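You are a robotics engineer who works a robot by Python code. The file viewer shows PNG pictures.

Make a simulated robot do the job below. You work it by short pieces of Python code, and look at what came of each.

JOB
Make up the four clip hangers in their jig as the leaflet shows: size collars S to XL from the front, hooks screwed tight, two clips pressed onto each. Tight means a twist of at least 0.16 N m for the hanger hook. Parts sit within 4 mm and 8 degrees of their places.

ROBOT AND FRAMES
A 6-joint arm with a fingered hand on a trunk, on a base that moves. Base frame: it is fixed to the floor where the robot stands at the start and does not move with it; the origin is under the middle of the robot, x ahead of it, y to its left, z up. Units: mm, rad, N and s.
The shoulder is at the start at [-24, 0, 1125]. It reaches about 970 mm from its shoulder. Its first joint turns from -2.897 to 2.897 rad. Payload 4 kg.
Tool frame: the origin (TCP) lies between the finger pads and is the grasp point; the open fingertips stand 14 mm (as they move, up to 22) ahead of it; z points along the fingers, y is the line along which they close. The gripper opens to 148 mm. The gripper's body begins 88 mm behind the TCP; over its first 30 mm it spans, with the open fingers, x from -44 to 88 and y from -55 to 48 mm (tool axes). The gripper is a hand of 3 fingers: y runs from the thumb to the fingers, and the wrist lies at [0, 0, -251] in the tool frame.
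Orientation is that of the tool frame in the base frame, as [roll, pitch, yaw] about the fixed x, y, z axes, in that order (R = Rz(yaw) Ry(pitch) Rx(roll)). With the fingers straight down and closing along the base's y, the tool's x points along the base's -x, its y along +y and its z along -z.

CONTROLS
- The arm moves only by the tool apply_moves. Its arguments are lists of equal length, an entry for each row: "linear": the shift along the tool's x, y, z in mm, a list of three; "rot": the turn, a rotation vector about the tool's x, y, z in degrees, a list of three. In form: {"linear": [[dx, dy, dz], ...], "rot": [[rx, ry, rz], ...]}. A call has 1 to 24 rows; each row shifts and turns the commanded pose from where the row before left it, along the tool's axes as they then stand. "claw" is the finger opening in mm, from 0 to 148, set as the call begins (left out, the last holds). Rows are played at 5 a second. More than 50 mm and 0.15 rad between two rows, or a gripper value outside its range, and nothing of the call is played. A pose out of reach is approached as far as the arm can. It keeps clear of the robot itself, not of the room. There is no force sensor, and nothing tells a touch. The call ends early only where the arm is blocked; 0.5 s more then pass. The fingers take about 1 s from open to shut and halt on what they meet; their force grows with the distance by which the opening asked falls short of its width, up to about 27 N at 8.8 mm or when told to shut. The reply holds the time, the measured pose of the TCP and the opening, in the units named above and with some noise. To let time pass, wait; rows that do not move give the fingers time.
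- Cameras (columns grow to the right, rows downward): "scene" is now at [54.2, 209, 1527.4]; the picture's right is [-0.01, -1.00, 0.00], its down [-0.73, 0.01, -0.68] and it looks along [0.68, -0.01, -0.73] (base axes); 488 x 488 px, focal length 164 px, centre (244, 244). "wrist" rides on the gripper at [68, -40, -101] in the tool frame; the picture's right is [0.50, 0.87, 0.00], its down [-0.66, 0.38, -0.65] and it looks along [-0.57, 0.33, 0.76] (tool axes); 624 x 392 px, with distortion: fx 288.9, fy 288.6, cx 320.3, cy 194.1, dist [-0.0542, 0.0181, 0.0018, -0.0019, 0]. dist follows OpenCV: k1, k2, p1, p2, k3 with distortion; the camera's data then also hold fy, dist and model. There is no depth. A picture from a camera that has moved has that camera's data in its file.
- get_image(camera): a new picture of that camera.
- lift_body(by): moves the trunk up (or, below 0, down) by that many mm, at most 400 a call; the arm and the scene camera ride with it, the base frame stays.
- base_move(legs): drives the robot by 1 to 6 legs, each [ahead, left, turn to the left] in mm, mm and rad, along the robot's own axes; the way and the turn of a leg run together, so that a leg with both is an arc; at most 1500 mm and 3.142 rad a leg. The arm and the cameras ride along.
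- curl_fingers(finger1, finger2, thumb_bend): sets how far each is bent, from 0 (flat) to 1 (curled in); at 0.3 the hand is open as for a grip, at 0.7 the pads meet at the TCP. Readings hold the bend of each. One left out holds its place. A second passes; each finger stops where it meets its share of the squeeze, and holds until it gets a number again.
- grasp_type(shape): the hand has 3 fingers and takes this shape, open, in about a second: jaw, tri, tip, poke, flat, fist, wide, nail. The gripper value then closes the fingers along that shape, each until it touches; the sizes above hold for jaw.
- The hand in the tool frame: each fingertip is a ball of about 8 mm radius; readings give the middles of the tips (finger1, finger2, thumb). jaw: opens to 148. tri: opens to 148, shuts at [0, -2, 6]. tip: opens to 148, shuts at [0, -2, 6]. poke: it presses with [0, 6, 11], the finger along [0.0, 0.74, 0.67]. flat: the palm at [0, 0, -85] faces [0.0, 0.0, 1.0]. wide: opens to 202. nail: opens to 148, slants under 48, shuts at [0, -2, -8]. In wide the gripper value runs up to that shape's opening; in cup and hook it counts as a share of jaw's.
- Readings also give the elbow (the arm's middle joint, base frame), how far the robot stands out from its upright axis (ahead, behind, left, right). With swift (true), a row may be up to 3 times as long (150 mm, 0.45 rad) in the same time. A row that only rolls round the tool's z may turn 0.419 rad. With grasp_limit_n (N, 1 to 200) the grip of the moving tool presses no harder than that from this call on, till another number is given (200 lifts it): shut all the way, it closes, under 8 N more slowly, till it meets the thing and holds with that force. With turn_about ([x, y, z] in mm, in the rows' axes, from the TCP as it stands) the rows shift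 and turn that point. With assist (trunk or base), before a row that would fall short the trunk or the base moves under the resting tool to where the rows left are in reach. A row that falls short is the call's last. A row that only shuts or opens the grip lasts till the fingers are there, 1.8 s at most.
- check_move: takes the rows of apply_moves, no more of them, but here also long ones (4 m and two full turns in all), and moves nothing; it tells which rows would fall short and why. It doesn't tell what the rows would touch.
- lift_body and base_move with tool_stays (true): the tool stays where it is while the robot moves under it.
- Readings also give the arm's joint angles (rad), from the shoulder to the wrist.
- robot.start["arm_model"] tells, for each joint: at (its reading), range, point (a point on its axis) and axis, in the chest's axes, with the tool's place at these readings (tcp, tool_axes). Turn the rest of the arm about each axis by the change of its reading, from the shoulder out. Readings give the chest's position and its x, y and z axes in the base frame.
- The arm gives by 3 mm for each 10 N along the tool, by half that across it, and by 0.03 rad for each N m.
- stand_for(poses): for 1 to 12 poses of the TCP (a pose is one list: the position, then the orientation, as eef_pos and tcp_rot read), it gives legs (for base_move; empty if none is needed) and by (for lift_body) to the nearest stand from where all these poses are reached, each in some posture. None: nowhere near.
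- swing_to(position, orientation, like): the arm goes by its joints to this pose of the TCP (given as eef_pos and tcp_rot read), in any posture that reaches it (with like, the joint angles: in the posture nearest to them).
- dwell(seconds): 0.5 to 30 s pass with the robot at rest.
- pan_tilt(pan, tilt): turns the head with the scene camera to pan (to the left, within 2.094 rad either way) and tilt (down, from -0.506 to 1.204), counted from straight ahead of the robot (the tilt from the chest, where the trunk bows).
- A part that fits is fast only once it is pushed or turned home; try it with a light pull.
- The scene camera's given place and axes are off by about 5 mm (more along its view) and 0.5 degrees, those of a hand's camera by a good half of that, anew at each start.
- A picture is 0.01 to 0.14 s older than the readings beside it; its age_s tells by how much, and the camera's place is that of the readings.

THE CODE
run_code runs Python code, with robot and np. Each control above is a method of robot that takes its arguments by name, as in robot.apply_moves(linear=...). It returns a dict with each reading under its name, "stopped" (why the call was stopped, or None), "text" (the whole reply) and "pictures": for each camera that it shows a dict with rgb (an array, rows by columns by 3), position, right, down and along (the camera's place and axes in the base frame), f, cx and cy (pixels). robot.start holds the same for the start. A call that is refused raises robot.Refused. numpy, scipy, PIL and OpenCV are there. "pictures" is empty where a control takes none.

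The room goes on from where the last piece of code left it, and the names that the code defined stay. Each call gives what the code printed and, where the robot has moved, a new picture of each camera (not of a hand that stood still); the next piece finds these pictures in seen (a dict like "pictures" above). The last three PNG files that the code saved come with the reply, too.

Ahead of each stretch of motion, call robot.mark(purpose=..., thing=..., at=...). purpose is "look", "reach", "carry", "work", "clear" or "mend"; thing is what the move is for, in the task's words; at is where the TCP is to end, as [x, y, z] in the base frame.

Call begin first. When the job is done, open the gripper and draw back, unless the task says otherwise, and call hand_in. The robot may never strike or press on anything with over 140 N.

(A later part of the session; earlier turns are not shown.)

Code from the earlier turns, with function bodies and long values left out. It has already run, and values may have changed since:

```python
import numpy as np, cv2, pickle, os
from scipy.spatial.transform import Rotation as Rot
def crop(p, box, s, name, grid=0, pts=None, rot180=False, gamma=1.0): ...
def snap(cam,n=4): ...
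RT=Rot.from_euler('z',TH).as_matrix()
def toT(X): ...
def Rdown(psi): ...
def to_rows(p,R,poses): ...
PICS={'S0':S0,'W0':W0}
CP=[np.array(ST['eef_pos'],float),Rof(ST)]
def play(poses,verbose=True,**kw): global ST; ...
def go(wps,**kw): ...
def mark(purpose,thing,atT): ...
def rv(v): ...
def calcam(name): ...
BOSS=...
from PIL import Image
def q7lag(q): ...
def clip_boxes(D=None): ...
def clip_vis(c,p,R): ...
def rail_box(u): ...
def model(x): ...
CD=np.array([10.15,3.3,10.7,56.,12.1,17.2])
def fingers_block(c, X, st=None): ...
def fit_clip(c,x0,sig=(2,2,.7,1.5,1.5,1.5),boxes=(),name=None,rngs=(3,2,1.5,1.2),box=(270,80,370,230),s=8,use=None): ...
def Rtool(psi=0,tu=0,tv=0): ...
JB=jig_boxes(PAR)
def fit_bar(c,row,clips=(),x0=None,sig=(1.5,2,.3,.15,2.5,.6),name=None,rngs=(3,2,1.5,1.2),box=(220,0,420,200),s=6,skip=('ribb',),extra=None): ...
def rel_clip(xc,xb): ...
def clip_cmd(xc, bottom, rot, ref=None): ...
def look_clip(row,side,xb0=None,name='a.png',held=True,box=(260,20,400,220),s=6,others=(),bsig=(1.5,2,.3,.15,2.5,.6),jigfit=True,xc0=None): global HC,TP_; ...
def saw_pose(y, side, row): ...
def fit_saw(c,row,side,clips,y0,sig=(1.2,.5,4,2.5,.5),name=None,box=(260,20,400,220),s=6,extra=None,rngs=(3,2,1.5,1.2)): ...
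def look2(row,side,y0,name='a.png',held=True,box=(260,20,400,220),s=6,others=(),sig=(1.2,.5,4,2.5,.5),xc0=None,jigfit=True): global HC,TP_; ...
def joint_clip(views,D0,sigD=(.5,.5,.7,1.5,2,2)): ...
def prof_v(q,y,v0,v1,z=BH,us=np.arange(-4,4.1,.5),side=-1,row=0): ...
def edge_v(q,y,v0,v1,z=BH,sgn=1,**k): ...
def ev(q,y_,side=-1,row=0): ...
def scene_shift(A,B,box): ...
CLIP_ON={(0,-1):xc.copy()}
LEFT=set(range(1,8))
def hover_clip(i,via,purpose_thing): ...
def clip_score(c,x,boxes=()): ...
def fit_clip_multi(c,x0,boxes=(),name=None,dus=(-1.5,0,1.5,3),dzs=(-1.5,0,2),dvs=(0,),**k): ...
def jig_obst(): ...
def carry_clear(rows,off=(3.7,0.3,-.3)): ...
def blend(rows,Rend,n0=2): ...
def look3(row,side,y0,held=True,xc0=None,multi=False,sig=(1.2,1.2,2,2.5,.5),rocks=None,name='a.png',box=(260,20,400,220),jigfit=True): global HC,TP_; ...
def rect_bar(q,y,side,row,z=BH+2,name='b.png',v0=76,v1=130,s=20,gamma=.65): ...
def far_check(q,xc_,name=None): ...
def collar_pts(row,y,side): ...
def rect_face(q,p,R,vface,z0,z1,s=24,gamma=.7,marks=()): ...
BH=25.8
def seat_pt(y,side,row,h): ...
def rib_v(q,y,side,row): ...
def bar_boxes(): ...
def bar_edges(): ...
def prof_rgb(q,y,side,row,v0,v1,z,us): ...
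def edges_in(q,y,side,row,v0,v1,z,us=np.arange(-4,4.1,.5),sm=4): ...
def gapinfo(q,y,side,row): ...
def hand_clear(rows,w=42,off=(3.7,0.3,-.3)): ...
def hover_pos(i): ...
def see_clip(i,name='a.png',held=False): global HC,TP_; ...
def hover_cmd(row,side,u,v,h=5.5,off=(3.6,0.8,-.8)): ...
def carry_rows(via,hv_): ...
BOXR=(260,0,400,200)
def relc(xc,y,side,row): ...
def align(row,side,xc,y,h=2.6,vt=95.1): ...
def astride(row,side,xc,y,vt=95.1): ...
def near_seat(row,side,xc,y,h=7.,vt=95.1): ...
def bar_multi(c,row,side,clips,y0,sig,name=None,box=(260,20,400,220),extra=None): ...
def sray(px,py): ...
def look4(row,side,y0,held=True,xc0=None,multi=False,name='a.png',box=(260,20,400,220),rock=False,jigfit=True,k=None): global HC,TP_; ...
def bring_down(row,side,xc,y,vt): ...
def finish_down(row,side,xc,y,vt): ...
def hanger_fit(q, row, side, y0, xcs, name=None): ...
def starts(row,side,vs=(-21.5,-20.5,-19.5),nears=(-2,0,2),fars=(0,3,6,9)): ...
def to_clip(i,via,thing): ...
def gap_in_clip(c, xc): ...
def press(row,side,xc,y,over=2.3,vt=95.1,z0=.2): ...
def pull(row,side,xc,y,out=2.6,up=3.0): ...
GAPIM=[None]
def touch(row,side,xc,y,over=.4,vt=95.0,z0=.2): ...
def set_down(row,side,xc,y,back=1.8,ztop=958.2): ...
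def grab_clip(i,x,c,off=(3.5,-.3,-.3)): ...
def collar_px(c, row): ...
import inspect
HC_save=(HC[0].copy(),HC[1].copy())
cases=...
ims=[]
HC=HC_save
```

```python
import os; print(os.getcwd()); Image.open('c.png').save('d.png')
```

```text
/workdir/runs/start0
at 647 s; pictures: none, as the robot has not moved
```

View /workdir/runs/start0/c.png

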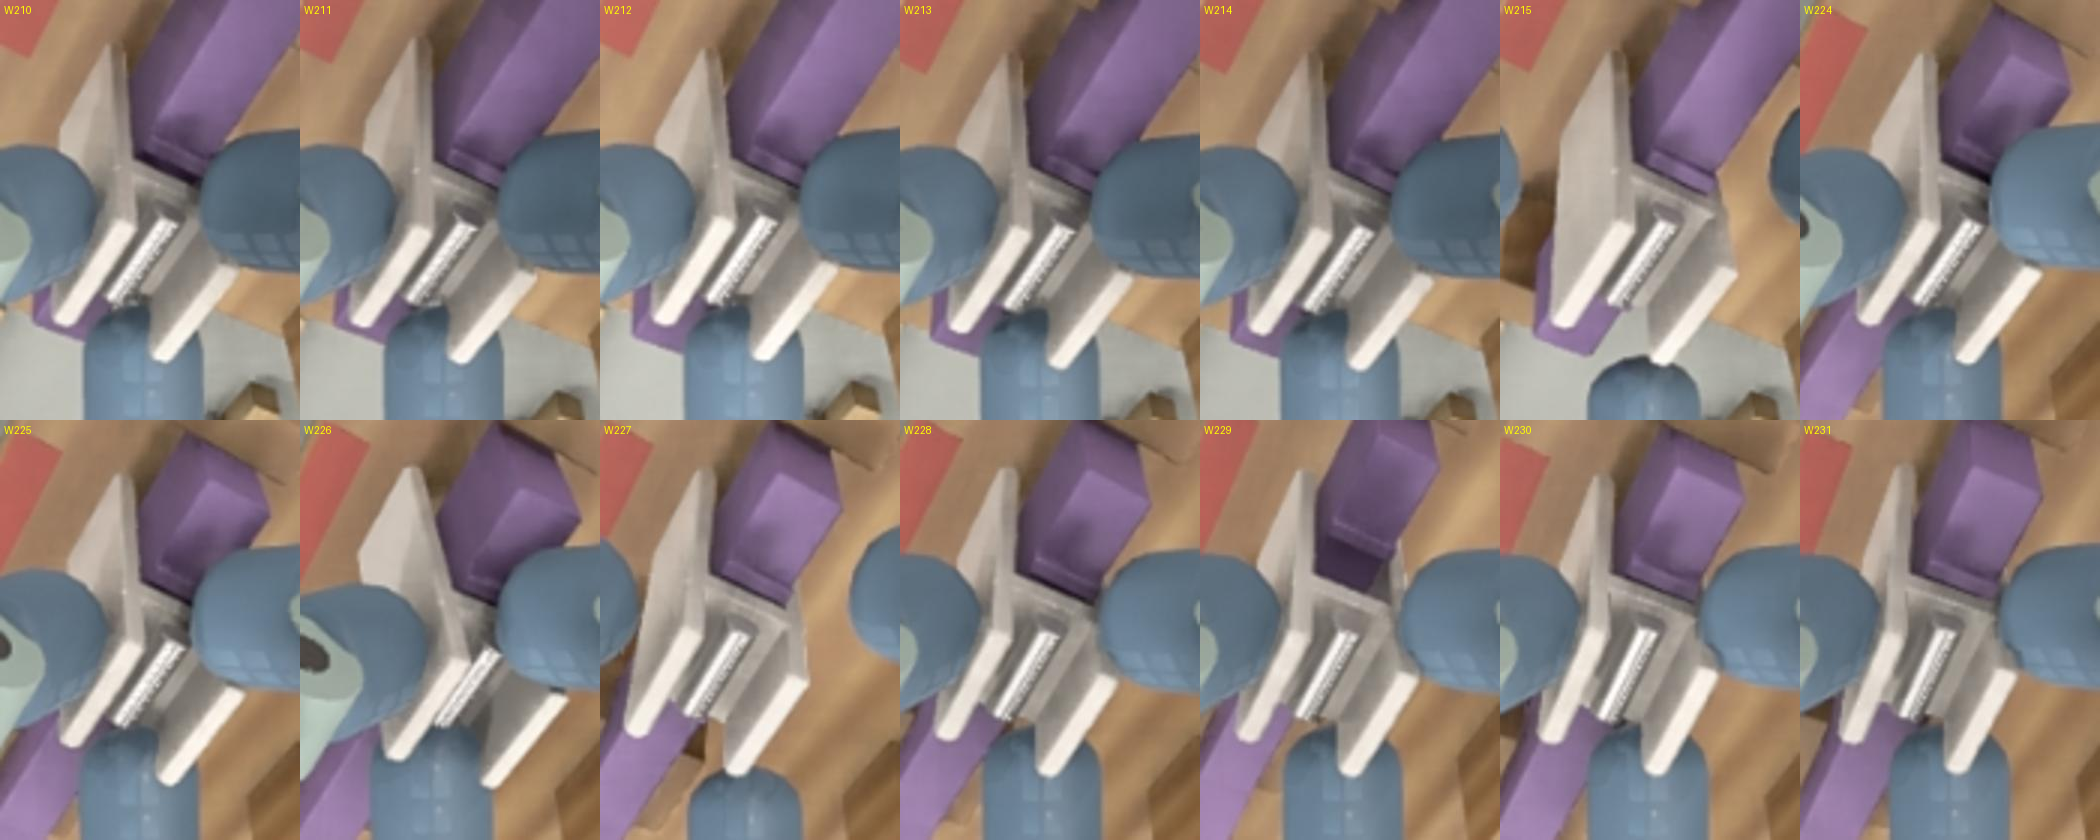

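```python
print(np.degrees(Rot.from_matrix(RT.T@CP[1]@ (RT.T@Rdown(0)).T).as_rotvec()))
```

```text
[-0.4 -2.8  0.4]
at 647 s; pictures: none, as the robot has not moved
```

```python
print(bar_boxes()); print(clip_boxes()); print(CD,BH); print(JB)
```

```text
[(array([  -6. , -125. ,    1.5]), array([  6. , 125. ,  25.8]), 'b'), (array([ -6. , -83.2,  24.8]), array([  6. , -80.2,  27.8]), 'r'), (array([  -6. , -109.9,   24.8]), array([   6. , -106.9,   27.8]), 'r'), (array([-6. , 80.2, 24.8]), array([ 6. , 83.2, 27.8]), 'r'), (array([ -6. , 106.9,  24.8]), array([  6. , 109.9,  27.8]), 'r')]
[(array([-10.2, -10.7, -56. ]), array([-6.9, 10.7,  0. ]), 'p'), (array([  6.9, -10.7, -56. ]), array([10.2, 10.7,  0. ]), 'p'), (array([ -6.9, -10.7, -17.2]), array([  6.9,  10.7, -12.1]), 'b')]
[10.2  3.3 10.7 56.  12.1 17.2] 25.8
[(array([-133.9,  -61.5,  892.1]), array([-126.7,  -38.2,  930.5]), 'p'), (array([-112.8,  -61.5,  892.1]), array([-105.6,  -38.2,  930.5]), 'p'), (array([-126.7,  -61.5,  892.1]), array([-112.8,  -38.2,  914.9]), 's'), (array([-131.3, -134.8,  892.1]), array([-108.3, -125.9,  924.6]), 'e'), (array([-133.9,   38.2,  892.1]), array([-126.7,   61.5,  930.5]), 'p'), (array([-112.8,   38.2,  892.1]), array([-105.6,   61.5,  930.5]), 'p'), (array([-126.7,   38.2,  892.1]), array([-112.8,   61.5,  914.9]), 's'), (array([-131.3,  125.9,  892.1]), array([-108.3,  134.8,  924.6]), 'e'), (array([-54.1, -61.5, 892.1]), array([-46.9, -38.2, 930.5]), 'p'), (array([-33. , -61.5, 892.1]), array([-25.8, -38.2, 930.5]), 'p'), (array([-46.9, -61.5, 892.1]), array([-33. , -38.2, 914.9]), 's'), (array([ -51.4, -134.8,  892.1]), array([ -28.4, -125.9,  924.6]), 'e'), (array([-54.1,  38.2, 892.1]), array([-46.9,  61.5, 930.5]), 'p'), (array([-33. ,  38.2, 892.1]), array([-25.8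,  61.5, 930.5]), 'p'), (array([-46.9,  38.2, 892.1]), array([-33. ,  61.5, 914.9]), 's'), (array([-51.4, 125.9, 892.1]), array([-28.4, 134.8, 924.6]), 'e'), (array([ 25.8, -61.5, 892.1]), array([ 33. , -38.2, 930.5]), 'p'), (array([ 46.9, -61.5, 892.1]), array([ 54.1, -38.2, 930.5]), 'p'), (array([ 33. , -61.5, 892.1]), array([ 46.9, -38.2, 914.9]), 's'), (array([  28.4, -134.8,  892.1]), array([  51.4, -125.9,  924.6]), 'e'), (array([ 25.8,  38.2, 892.1]), array([ 33. ,  61.5, 930.5]), 'p'), (array([ 46.9,  38.2, 892.1]), array([ 54.1,  61.5, 930.5]), 'p'), (array([ 33. ,  38.2, 892.1]), array([ 46.9,  61.5, 914.9]), 's'), (array([ 28.4, 125.9, 892.1]), array([ 51.4, 134.8, 924.6]), 'e'), (array([105.6, -61.5, 892.1]), array([112.8, -38.2, 930.5]), 'p'), (array([126.7, -61.5, 892.1]), array([133.9, -38.2, 930.5]), 'p'), (array([112.8, -61.5, 892.1]), array([126.7, -38.2, 914.9]), 's'), (array([ 108.3, -134.8,  892.1]), array([ 131.3, -125.9,  924.6]), 'e'), (array([105.6,  38.2, 892.1]), array([112.8,  61.5, 930.5]), 'p'), (array([126.7,  38.2, 892.1]), array([133.9,  61.5, 930.5]), 'p'), (array([112.8,  38.2, 892.1]), array([126.7,  61.5, 914.9]), 's'), (array([108.3, 125.9, 892.1]), array([131.3, 134.8, 924.6]), 'e')]
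at 647 s; pictures: none, as the robot has not moved
```

```python
p0=toT(CP[0])
mark('mend','lift the freed clip clear and press it home again (XL hanger)',[792.8,-117,970])
Rn=RT@rv([1.5,.5,-.4])@RT.T@CP[1]
go([(p0+[0,.9,10.0],Rn,15,1)],verbose=False)
c,xc,y=look4(3,-1,np.array([794.7,-21.5,0,-.1,-.8]),box=BOXR,multi=True); print(xc,y, toT(CP[0]))
```

```text
W292 dpose [-0.93, 0.86, -0.28, -0.19, 0.27, 0.06] 108 tcp [793.85, -117.34, 969.84] cmd [797.9, -117.4, 969.1] tips [18.6 20.2 17.1]
 clip [793.53, -117.84, 971.59, 2.35, -0.05, -0.72] 112 0.16 101 rel [-0.32, -0.5, 1.74] [1.3, 2.4, -0.5]
 bar u,v,rock,lean,yaw [794.86, -21.32, 0.0, -0.53, -0.91] [0.23, 0.04, 0.02, 0.19, 0.17] 47 0.07 rib -21.3 18.5
  {'bottom': [0.24, -94.23, -25.06], 'bridge': [0.59, -95.82, 13.7], 'rot': [2.3, 0.5, 0.2]}
[ 793.5 -117.8  971.6    2.3   -0.    -0.7] [794.9 -21.3   0.   -0.5  -0.9] [ 797.9 -117.4  969.1]
at 648 s; pictures: scene, wrist, a.png
```

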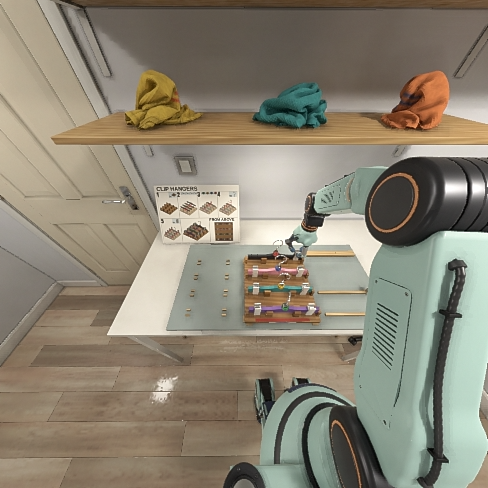

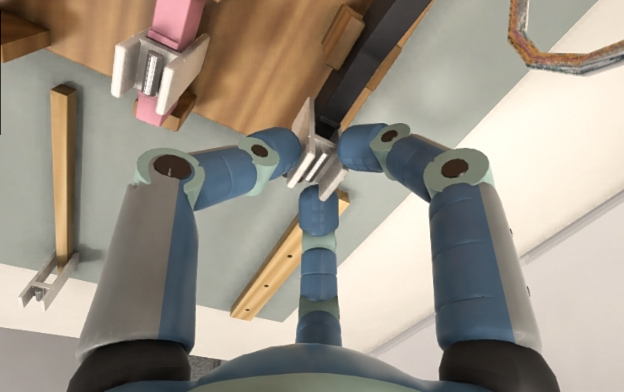

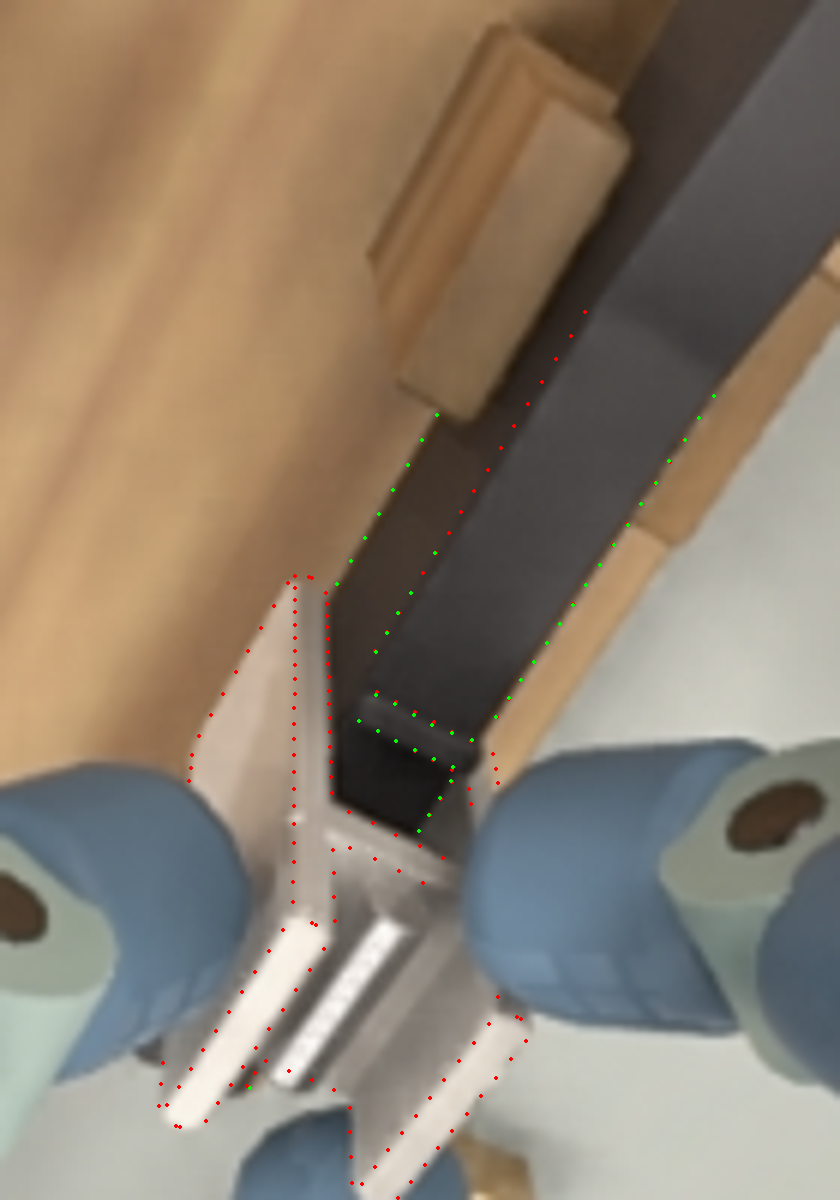

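```python
c,xc,y4=press(3,-1,xc,y,over=2.0,vt=95.3,z0=.2); print(xc,y4); Image.fromarray(GAPIM[0]).save('c.png')
```

```text
W293 dpose [-1.28, -0.08, -1.14, -0.16, 0.14, 0.03] 97 tcp [793.57, -116.8, 955.01] cmd [797.6, -116.9, 953.6] tips [18.6 20.2 17.1]
 clip [793.5, -117.4, 956.93, 2.58, 0.41, -0.62] 103 0.17 98 rel [-0.07, -0.61, 1.92] [1.5, 2.8, -0.3]
 bar u,v,rock,lean,yaw [794.58, -20.71, 1.93, 0.82, -0.85] [0.17, 0.07, 0.19, 0.19, 0.11] 44 0.09 rib -19.92 14.3
  {'bottom': [0.13, -94.63, -38.66], 'bridge': [-0.16, -95.08, 0.13], 'rot': [0.7, -0.4, 0.2]}
gap [(9.8, -59), (11.7, -78), (12.6, 20), (15.1, -23)]
[ 793.5 -117.4  956.9    2.6    0.4   -0.6] [794.6 -20.7   1.9   0.8  -0.9]
at 648 s; pictures: scene, wrist, a.png, c.png
```

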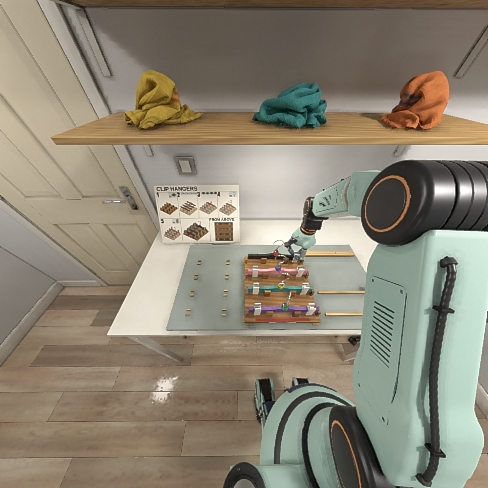

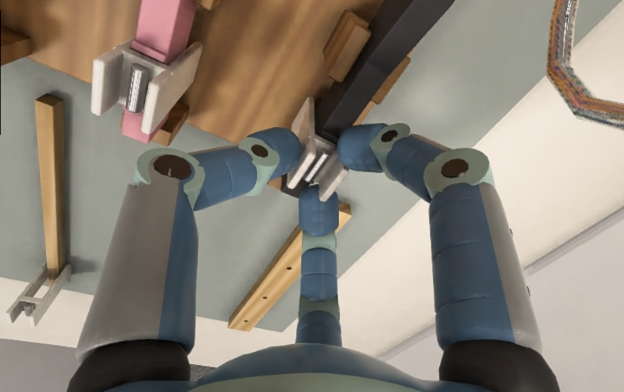

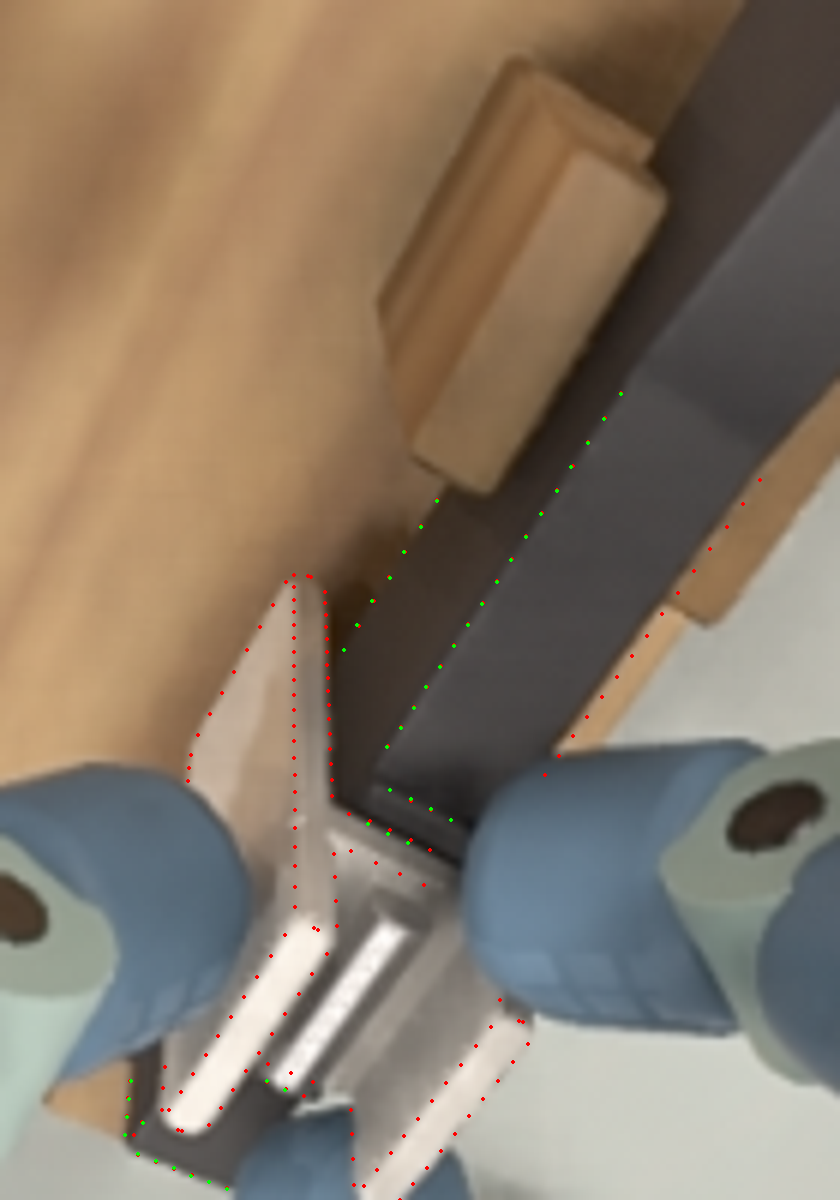

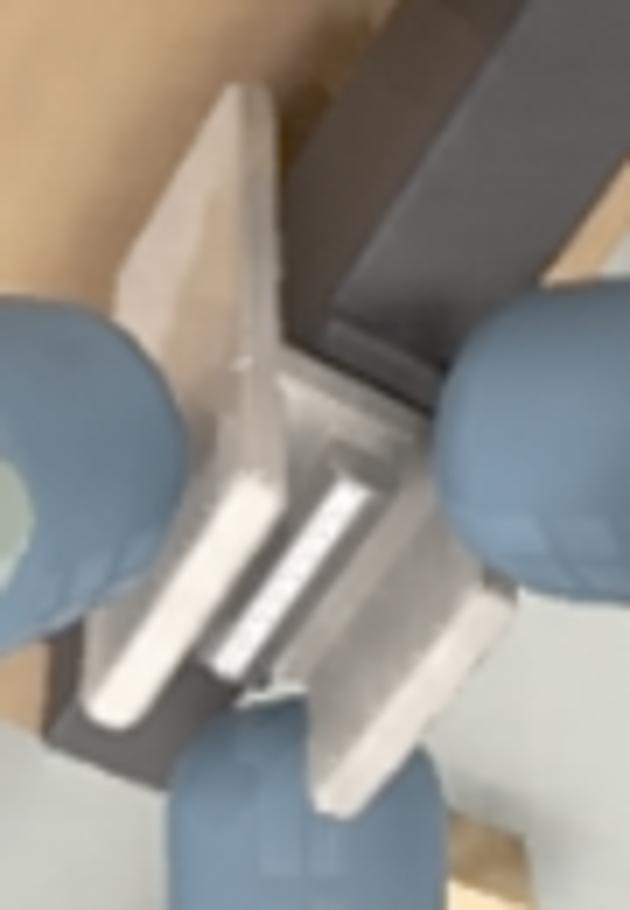

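```python
def pull2(row,side,xc,y,out=2.2,up=3.3,drot=(0,0,0)):
    p0=toT(CP[0]); lev=np.clip(958.1-xc[2],0,2.5)+.9; Rn=RT@rv(list(drot))@RT.T@CP[1]
    go([(p0+[0,-side*.3,lev+1],Rn,15,1),(p0+[0,side*out,lev+up],Rn,15,1)],verbose=False)
    y_=np.array([BOSS[row][0]+.4,xc[1]+side*(1.-95.),-.6,.3,-.3])
    c,xc,y2=look4(row,side,y_,box=BOXR,rock=True,multi=True); print('gap',gap_in_clip(c,xc)); crop(c,(275,85,365,215),7,'tmp.jpg',gamma=.6)
    Image.fromarray(np.hstack([GAPIM[0],np.array(Image.open('tmp.jpg'))])).save('c.png'); return c,xc,y2
mark('work','light pull on the first clip of the XL hanger',[xc[0],xc[1]-1.5,961])
c,xc,y5=pull2(3,-1,xc,y4,out=1.5,up=3.3,drot=(-1.8,0,0)); print(xc,y5)
```

```text
W294 dpose [-1.5, 1.01, -0.11, -0.08, 0.14, -0.01] 111 tcp [793.41, -117.71, 959.57] cmd [797.6, -118.4, 958.9] tips [17.6 18.2 17.1]
 clip [792.78, -117.82, 960.91, 2.46, -0.98, -0.43] 105 0.15 93 rel [-0.63, -0.11, 1.34] [2.9, 1.2, -0.2]
 bar u,v,rock,lean,yaw [795.72, -23.56, -0.09, -0.03, -0.98] [0.18, 0.16, 0.1, 0.2, 0.11] 53 0.14 rib -22.5 13.3
  {'bottom': [-0.4, -91.86, -35.96], 'bridge': [-1.02, -93.6, 2.8], 'rot': [2.6, -0.9, 0.6]}
gap [(9.8, -57), (11.7, -66), (12.7, 19), (15.1, -24)]
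[ 792.8 -117.8  960.9    2.5   -1.    -0.4] [795.7 -23.6  -0.1  -0.   -1. ]
at 649 s; pictures: scene, wrist, a.png, c.png
```

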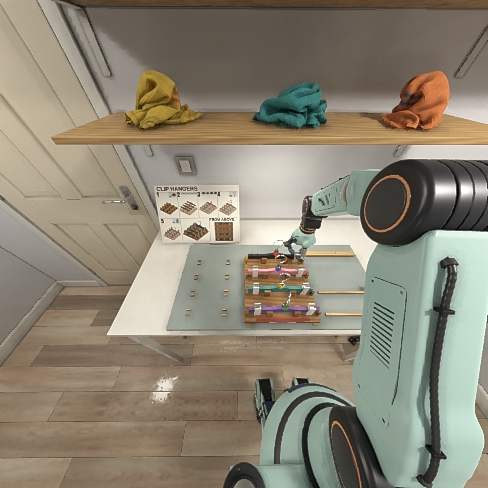

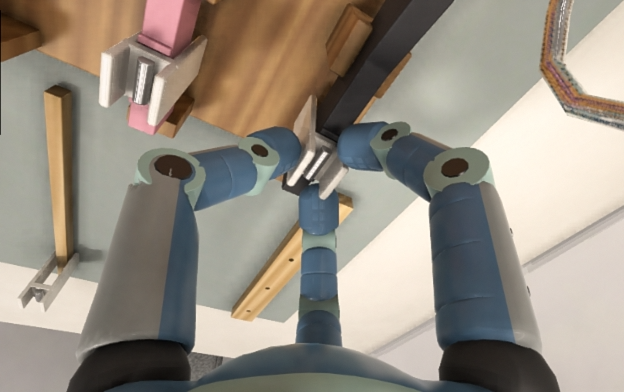

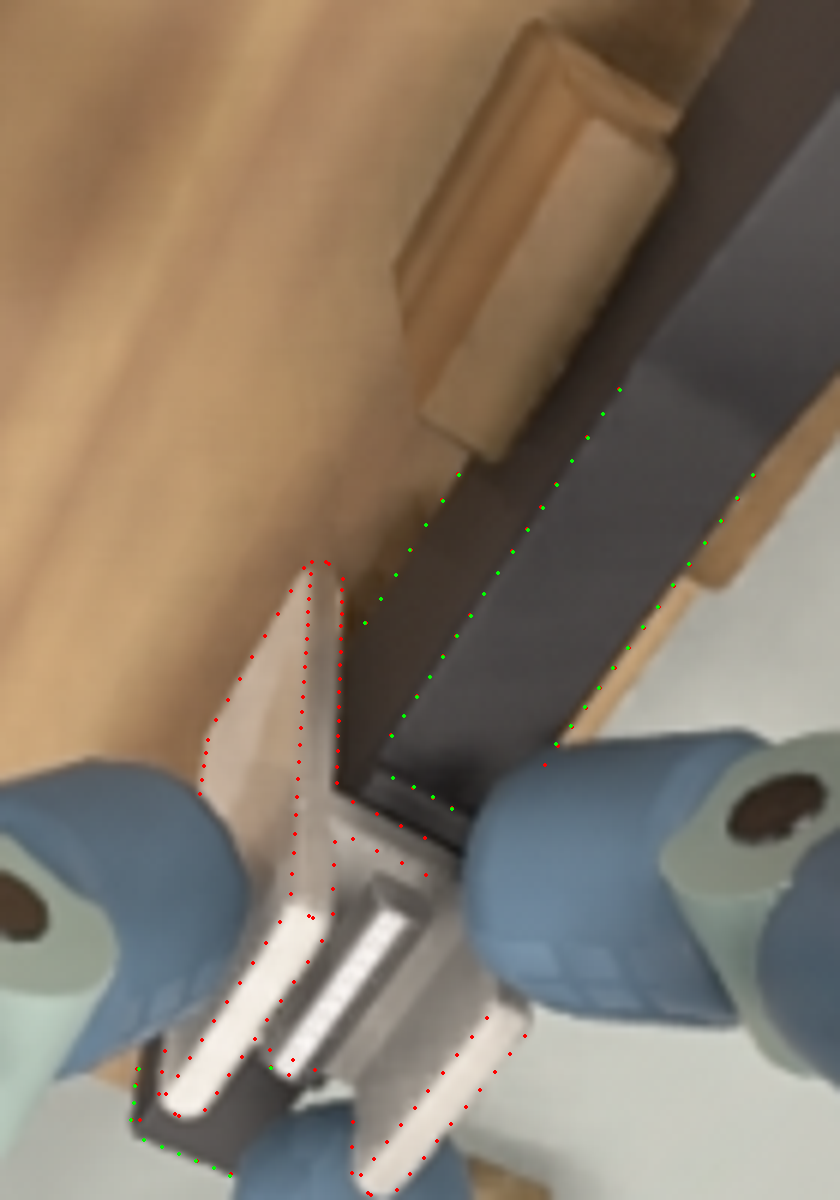

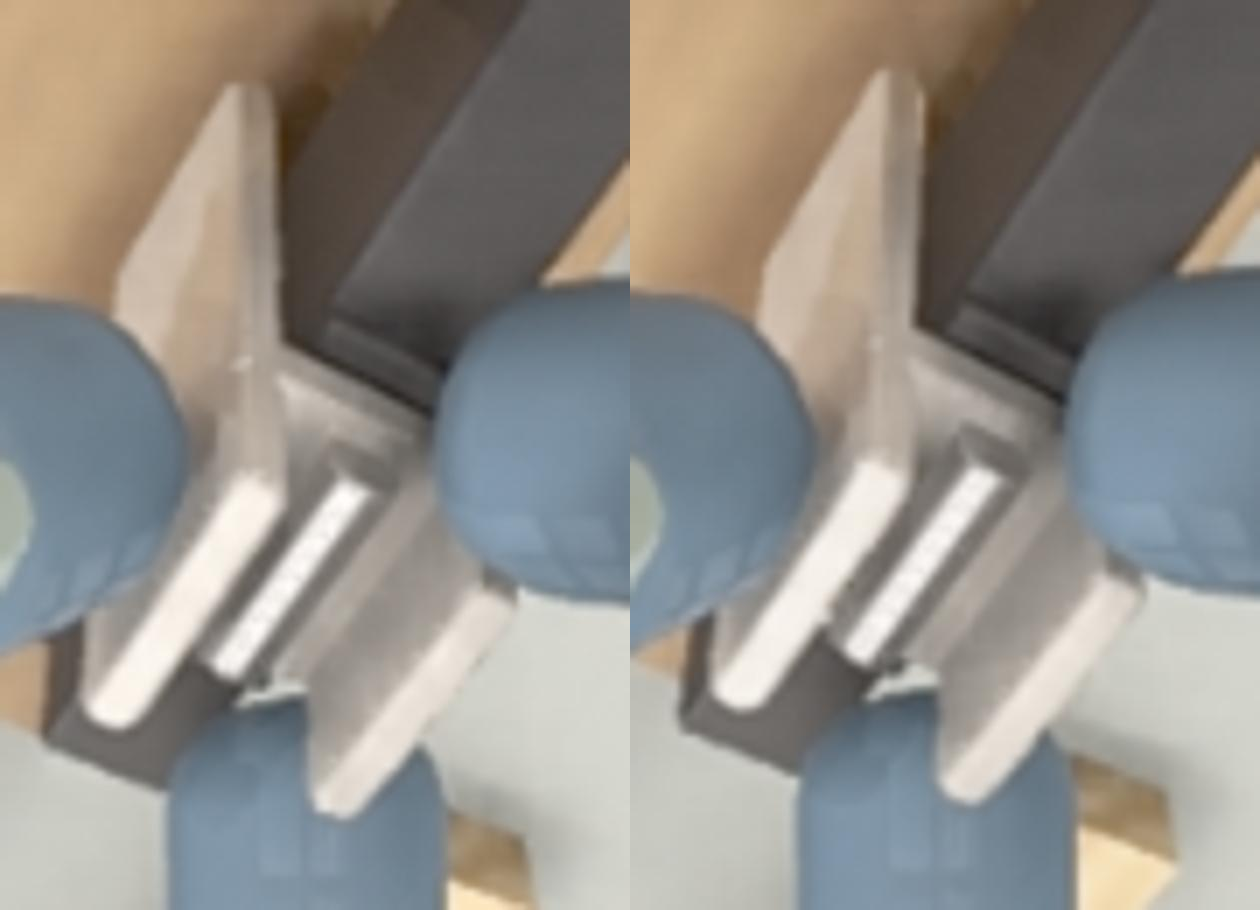

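```python
mark('clear','first clip of the XL hanger',[xc[0],xc[1]+1,957])
c,xc,y6=set_down(3,-1,xc,y5,back=1.4); print(xc,y6)
```

```text
W295 dpose [-1.04, 0.84, -0.22, -0.09, 0.14, 0.05] 113 tcp [793.43, -117.06, 957.07] cmd [797.6, -117.0, 955.6] tips [28.4 28.8 28.5]
 clip [794.0, -117.23, 957.66, 0.97, 0.66, -0.7] 143 0.18 127 rel [0.57, -0.17, 0.6] [2.9, 1.2, -0.2]
 bar u,v,rock,lean,yaw [794.43, -20.97, -0.01, 1.05, -0.68] [0.16, 0.05, 0.02, 0.19, 0.08] 60 0.18 rib -20.92 15.4
  {'bottom': [0.31, -95.31, -39.05], 'bridge': [0.05, -95.97, -0.26], 'rot': [1.0, -0.4, -0.0]}
gap [(9.9, -66), (11.8, -77), (12.7, 21), (15.2, -25)]
[ 794.  -117.2  957.7    1.     0.7   -0.7] [794.4 -21.   -0.    1.1  -0.7]
at 651 s; pictures: scene, wrist, a.png, b.png
```

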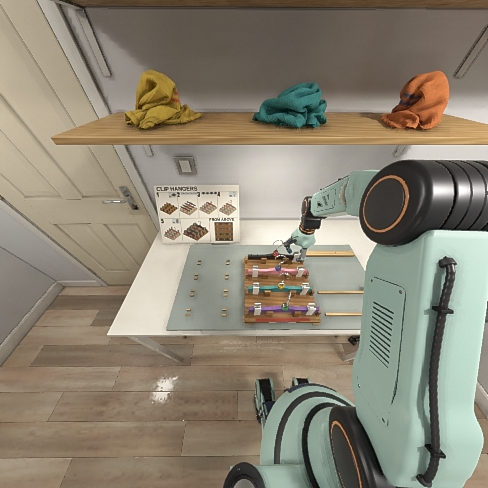

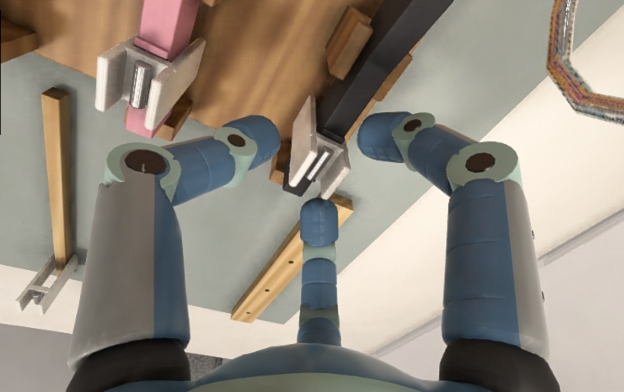

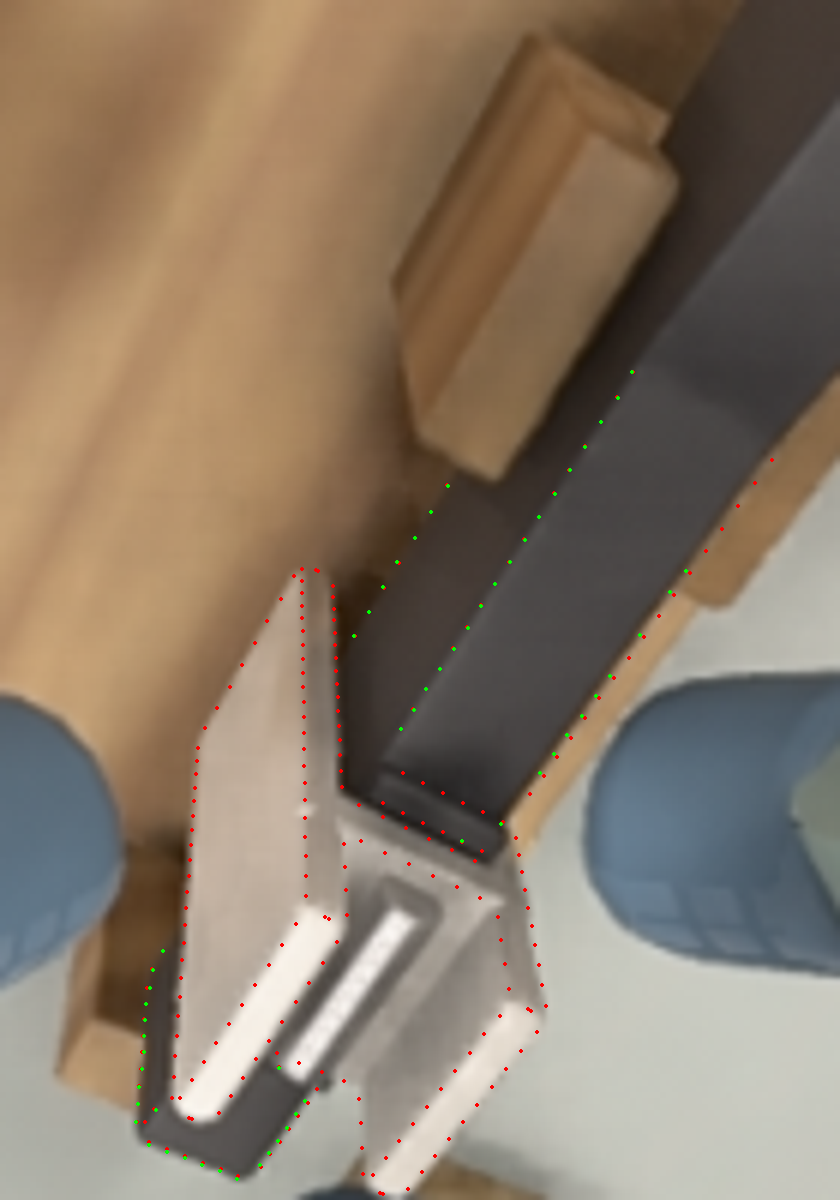

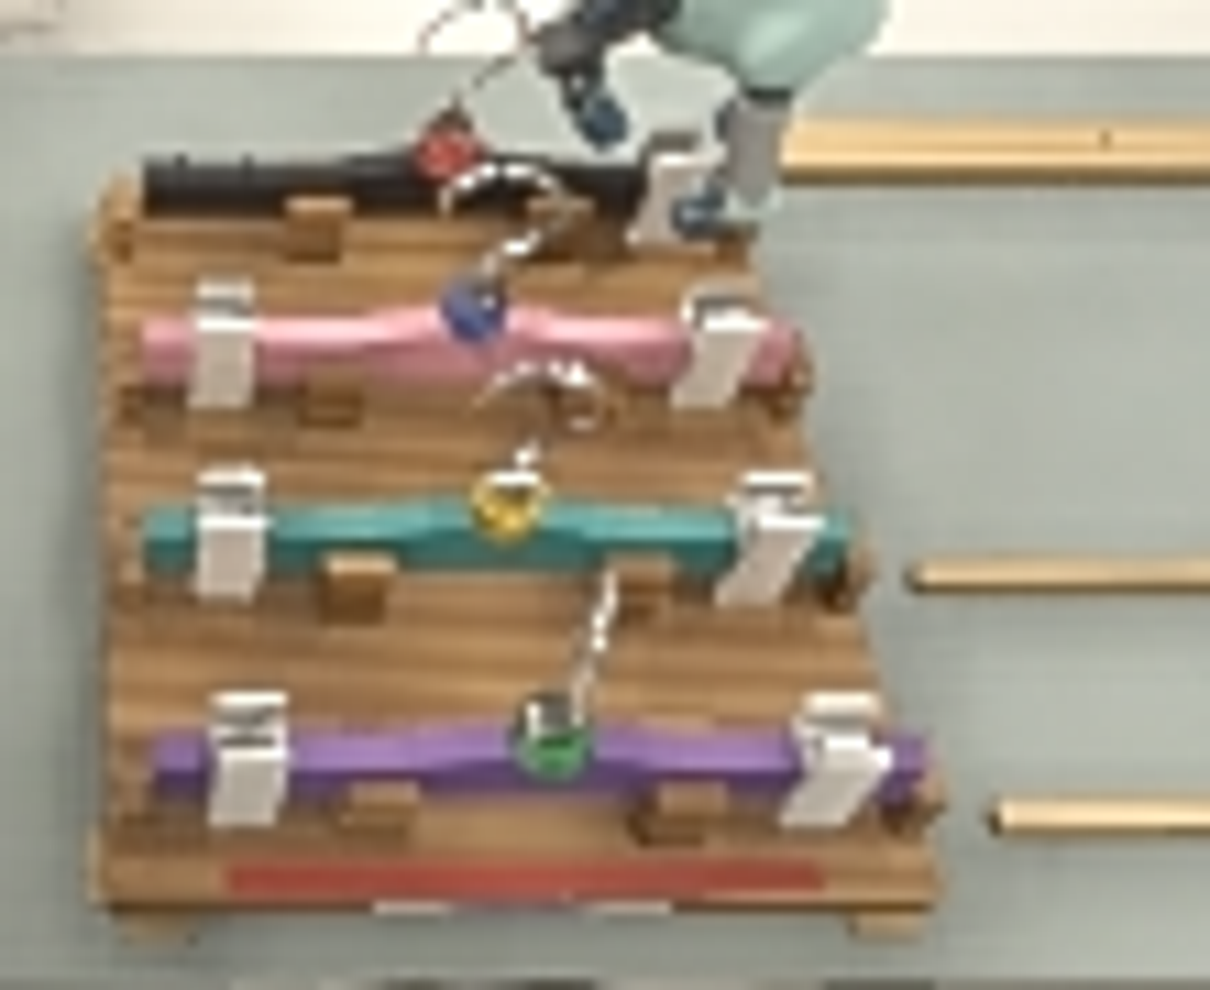

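```python
print(LEFT); print(toT(CP[0]))
for i in range(279,286):
    k='W%d'%i; print(k,np.round(toT(PICS[k]['cmd'][0]),1),np.round(calcam(k)['tp'],1))
for i in range(269,277):
    k='W%d'%i; print(k,np.round(toT(PICS[k]['cmd'][0]),1),np.round(calcam(k)['tp'],1))
```

```text
{7}
[ 797.6 -117.   955.6]
W279 [718.3  74.2 955.2] [714.3  73.9 957.2]
W280 [ 650.  -340.7  949. ] [ 644.7 -342.6  949.2]
W281 [ 650.4 -342.1  927.6] [ 646.1 -341.4  926.7]
W282 [ 650.4 -342.1  927.6] [ 646.2 -341.6  927.1]
W283 [ 800.6 -115.3 1000.7] [ 796.8 -114.6 1003.2]
W284 [ 797.7 -116.9  995.9] [ 794.  -117.   997.2]
W285 [ 797.8 -116.4  988.6] [ 794.1 -116.5  988.7]
W269 [ 718.3 -118.1  955.5] [ 713.3 -118.1  956.4]
W270 [ 650.3 -280.8  949. ] [ 645.4 -280.   948.5]
W271 [ 650.7 -281.7  927.6] [ 647.  -281.6  928.4]
W272 [ 650.7 -281.7  927.6] [ 647.  -281.6  928.6]
W273 [718.6  75.  999.3] [ 714.3   74.6 1000.1]
W274 [718.5  73.5 997.1] [714.5  72.8 999.2]
W275 [718.3  74.1 987.2] [714.6  74.  989. ]
W276 [718.3  73.4 961. ] [714.7  73.9 962.8]
at 651 s; pictures: none, as the robot has not moved
```

```python
x,c=to_clip(7,[[785,-150,998],[700,-300,995]],'second clip for the XL hanger'); print(x)
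```

```text
[[23, 29, 60, 90, 99, 99, 99, 99, 99, 99], [6, 13, 25, 46, 74, 96, 68, 39, 20, 12]]
W296 clip [643.88, -401.24, 927.91, 0.46, 0.23, -0.53] 166 0.19 tcp [645.56, -400.35, 950.33] cmd [649.7, -400.6, 949.0] rel [-1.68, -0.89, -22.42] tips [29.4 28.8 28.9]
[ 643.9 -401.2  927.9    0.5    0.2   -0.5]
at 653 s; pictures: scene, wrist
```

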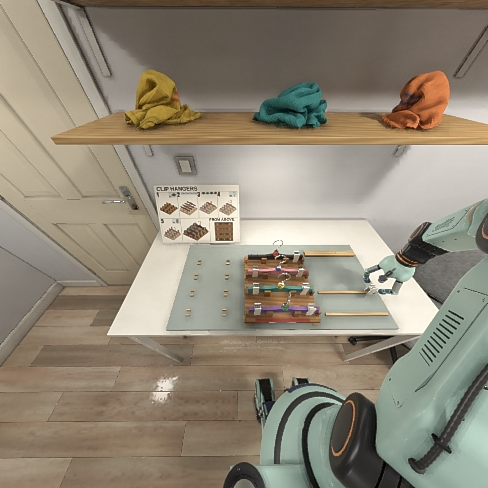

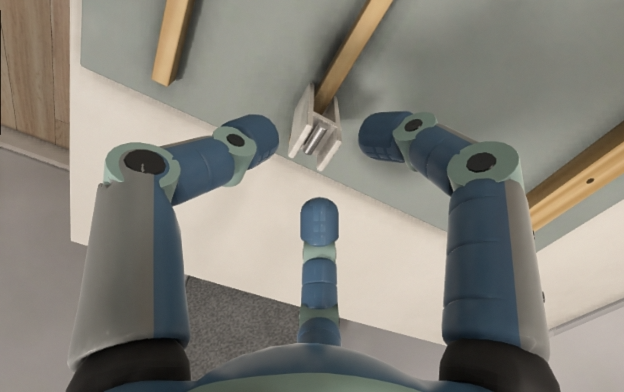

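```python
x,c=grab_clip(7,x,c); print(x,HC)
S=snap('scene',8); crop(S,(235,230,345,330),10,'b.png',gamma=.9)
```

```text
W297 clip [643.93, -400.44, 928.04, 0.36, 0.37, -0.19] 139 0.17 tcp [647.06, -400.94, 928.12] cmd [650.4, -401.6, 927.6] rel [-3.13, 0.5, -0.09] tips [21.8 19.8 23.1]
W298 clip [644.9, -401.05, 928.9, 1.51, 0.35, -2.45] 127 0.22 tcp [646.96, -400.92, 928.16] cmd [650.4, -401.6, 927.6] rel [-2.06, -0.13, 0.74] tips [18.8 19.3 18. ]
[ 644.9 -401.1  928.9    1.5    0.4   -2.5] (array([-0.1, -2.1, -0.7]), array([[-0.,  1., -0.],
       [ 1.,  0.,  0.],
       [ 0., -0., -1.]]))
at 655 s; pictures: scene, wrist, a.png, b.png
```

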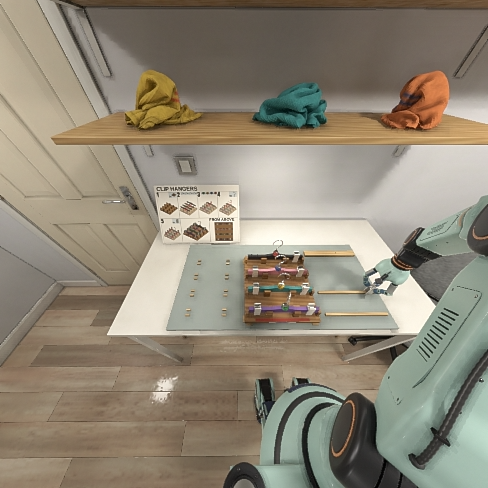

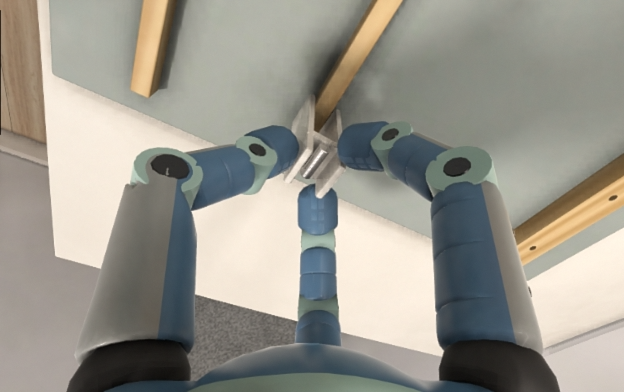

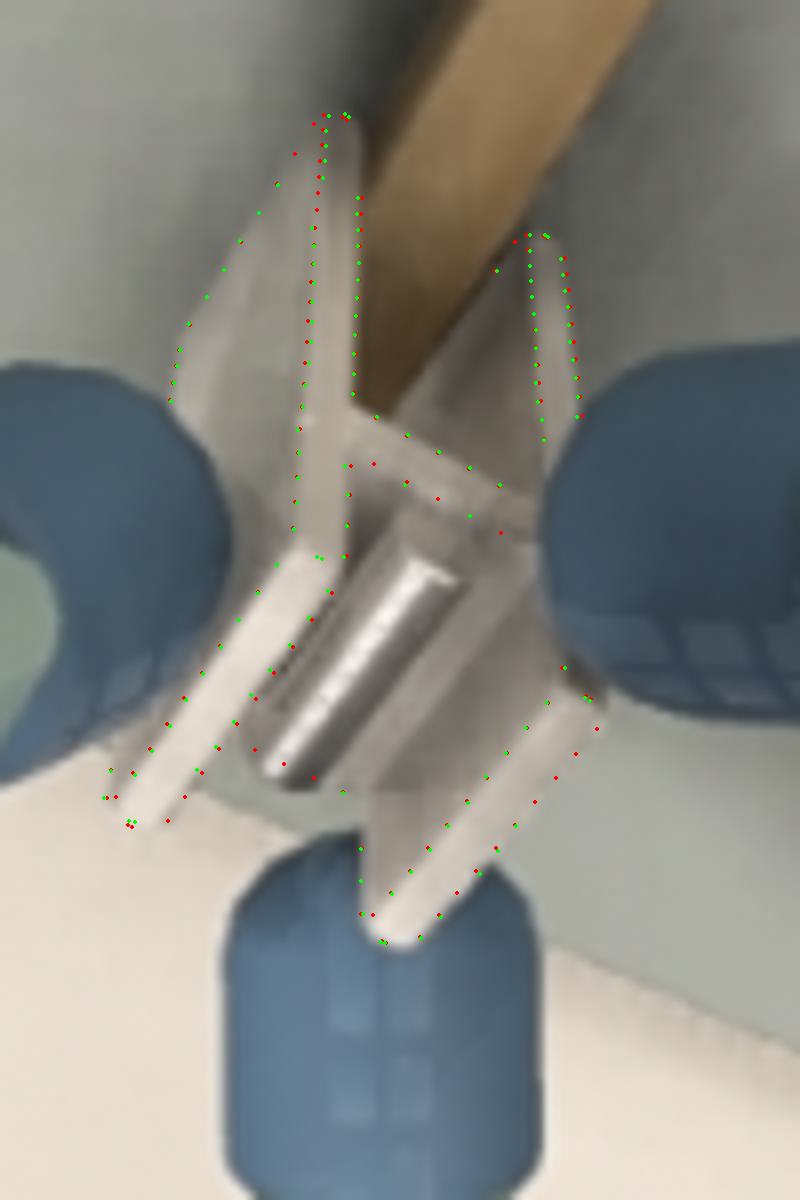

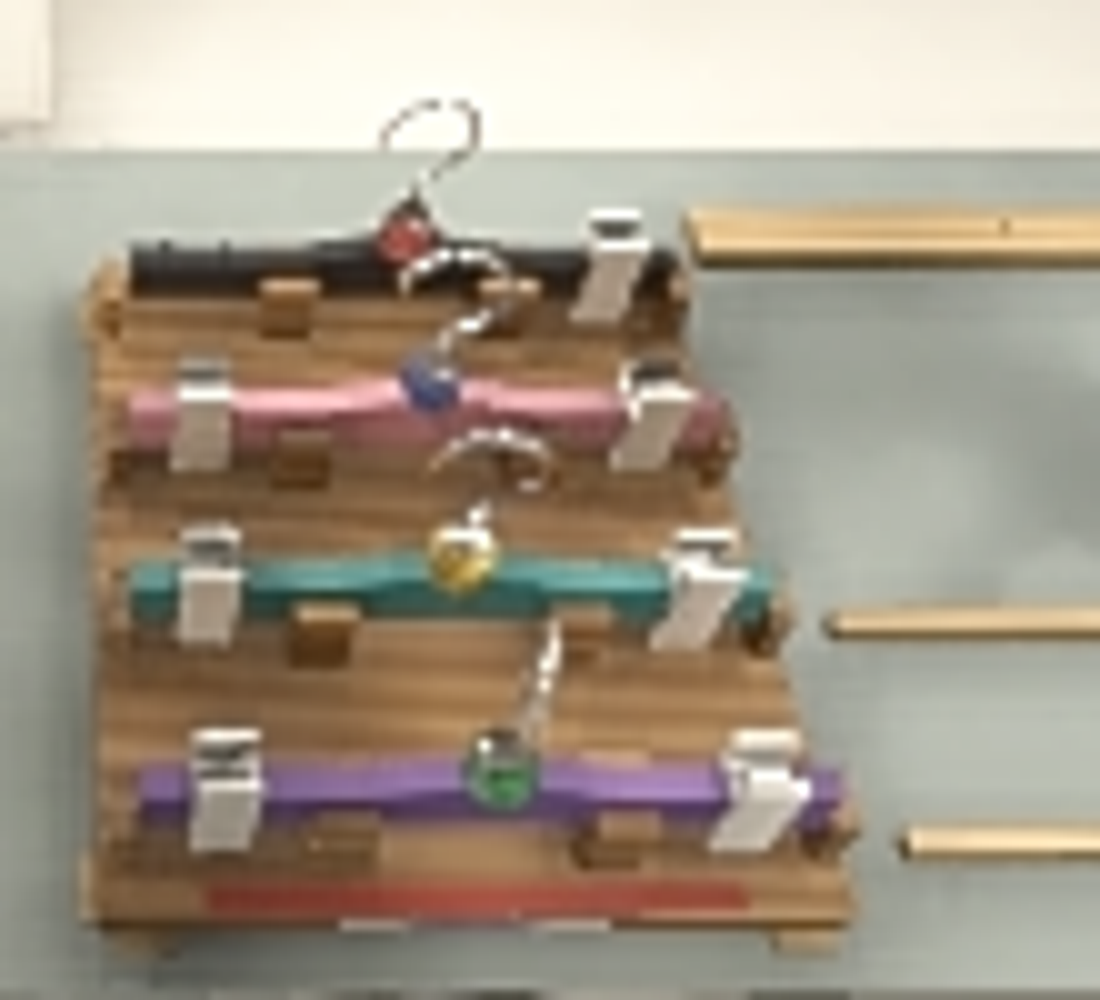

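```python
hv_=hover_cmd(3,1,795.2,-21.4,h=6.0,off=(3.8,.6,-1.6))
via=[[655,-385,985],[672,-270,1075],[690,-120,1115],[700,-20,1118],[712,55,1108],[738,84,1068],[775,82,1030]]
rows,m=carry_rows(via,hv_)
for p,R in rows: print(np.round(toT(p),0).tolist(),end=' ')
L,A=to_rows(CP[0],CP[1],rows[:24]); print(len(rows)); print(robot.check_move(linear=L,rot=A)['text'])
```

```text
clearances (clip-hooks, clip-boxes, hand-hooks, hand-boxes)
[[99, 99, 99, 99, 99, 99, 99, 99, 99, 73, 42, 24, 22, 26, 45, 64, 72, 63, 63], [99, 99, 99, 99, 99, 99, 99, 99, 99, 99, 96, 91, 90, 89, 79, 49, 35, 13, 4], [99, 99, 99, 99, 99, 99, 99, 99, 99, 88, 68, 62, 61, 61, 66, 68, 47, 38, 36], [99, 99, 99, 99, 99, 99, 99, 99, 99, 99, 99, 99, 99, 99, 99, 89, 63, 53, 44]]
[650.0, -402.0, 942.0] [654.0, -388.0, 979.0] [659.0, -365.0, 1011.0] [663.0, -336.0, 1037.0] [668.0, -303.0, 1059.0] [672.0, -267.0, 1076.0] [677.0, -231.0, 1090.0] [682.0, -193.0, 1102.0] [686.0, -155.0, 1111.0] [691.0, -115.0, 1115.0] [694.0, -76.0, 1117.0] [698.0, -36.0, 1118.0] [703.0, 3.0, 1117.0] [708.0, 42.0, 1111.0] [722.0, 73.0, 1093.0] [743.0, 84.0, 1062.0] [771.0, 82.0, 1034.0] [801.0, 74.0, 1009.0] [801.0, 74.0, 1000.0] 19
every row is in reach
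fingertips at the last pose, as now bent (base frame): [[745.0, 321.0, 997.0], [755.0, 290.0, 998.0], [724.0, 297.0, 997.0]]
at 655 s; pictures: scene, wrist
```

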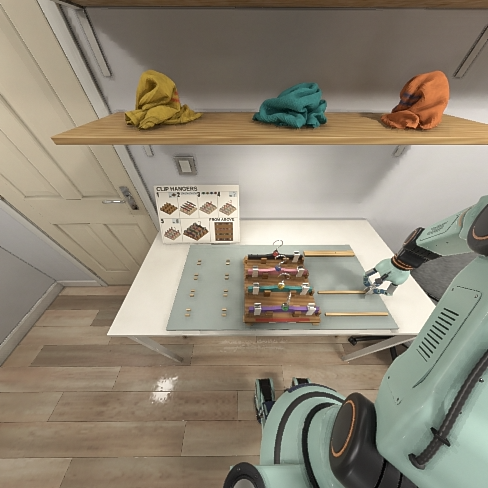

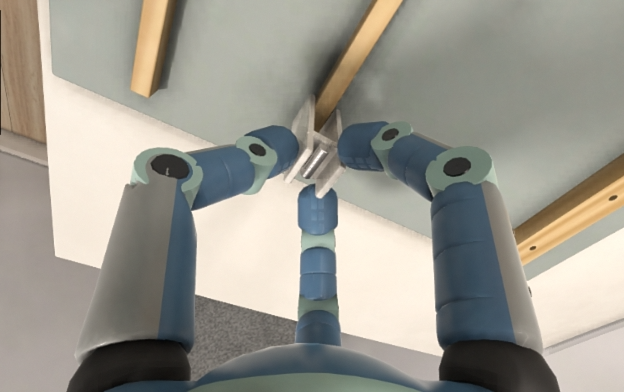

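```python
mark('carry','second clip for the XL hanger',[795,74,957])
play(rows,verbose=False)
c,xc,y=look4(3,1,[794.7,-21.5,0,.3,-.5],multi=True,box=BOXR); print(xc,y)
```

```text
W299 dpose [-1.33, -0.12, 0.15, 0.04, 0.26, 0.14] 275 tcp [796.86, 74.71, 1002.56] cmd [801.1, 74.4, 1000.4] tips [18.4 18.7 15.9]
 clip [797.12, 74.69, 1003.94, -0.27, 2.3, 0.62] 130 0.16 118 rel [0.26, -0.01, 1.38] [0.8, 2.6, -1.0]
 bar u,v,rock,lean,yaw [794.49, -21.5, -0.0, -0.12, -0.41] [0.11, 0.04, 0.02, 0.2, 0.04] 59 0.09 rib -21.5 9.8
  {'bottom': [-0.24, 95.92, 7.28], 'bridge': [1.4, 96.12, 46.05], 'rot': [-0.3, 2.4, 1.0]}
[ 797.1   74.7 1003.9   -0.3    2.3    0.6] [794.5 -21.5  -0.   -0.1  -0.4]
at 659 s; pictures: scene, wrist, a.png
```

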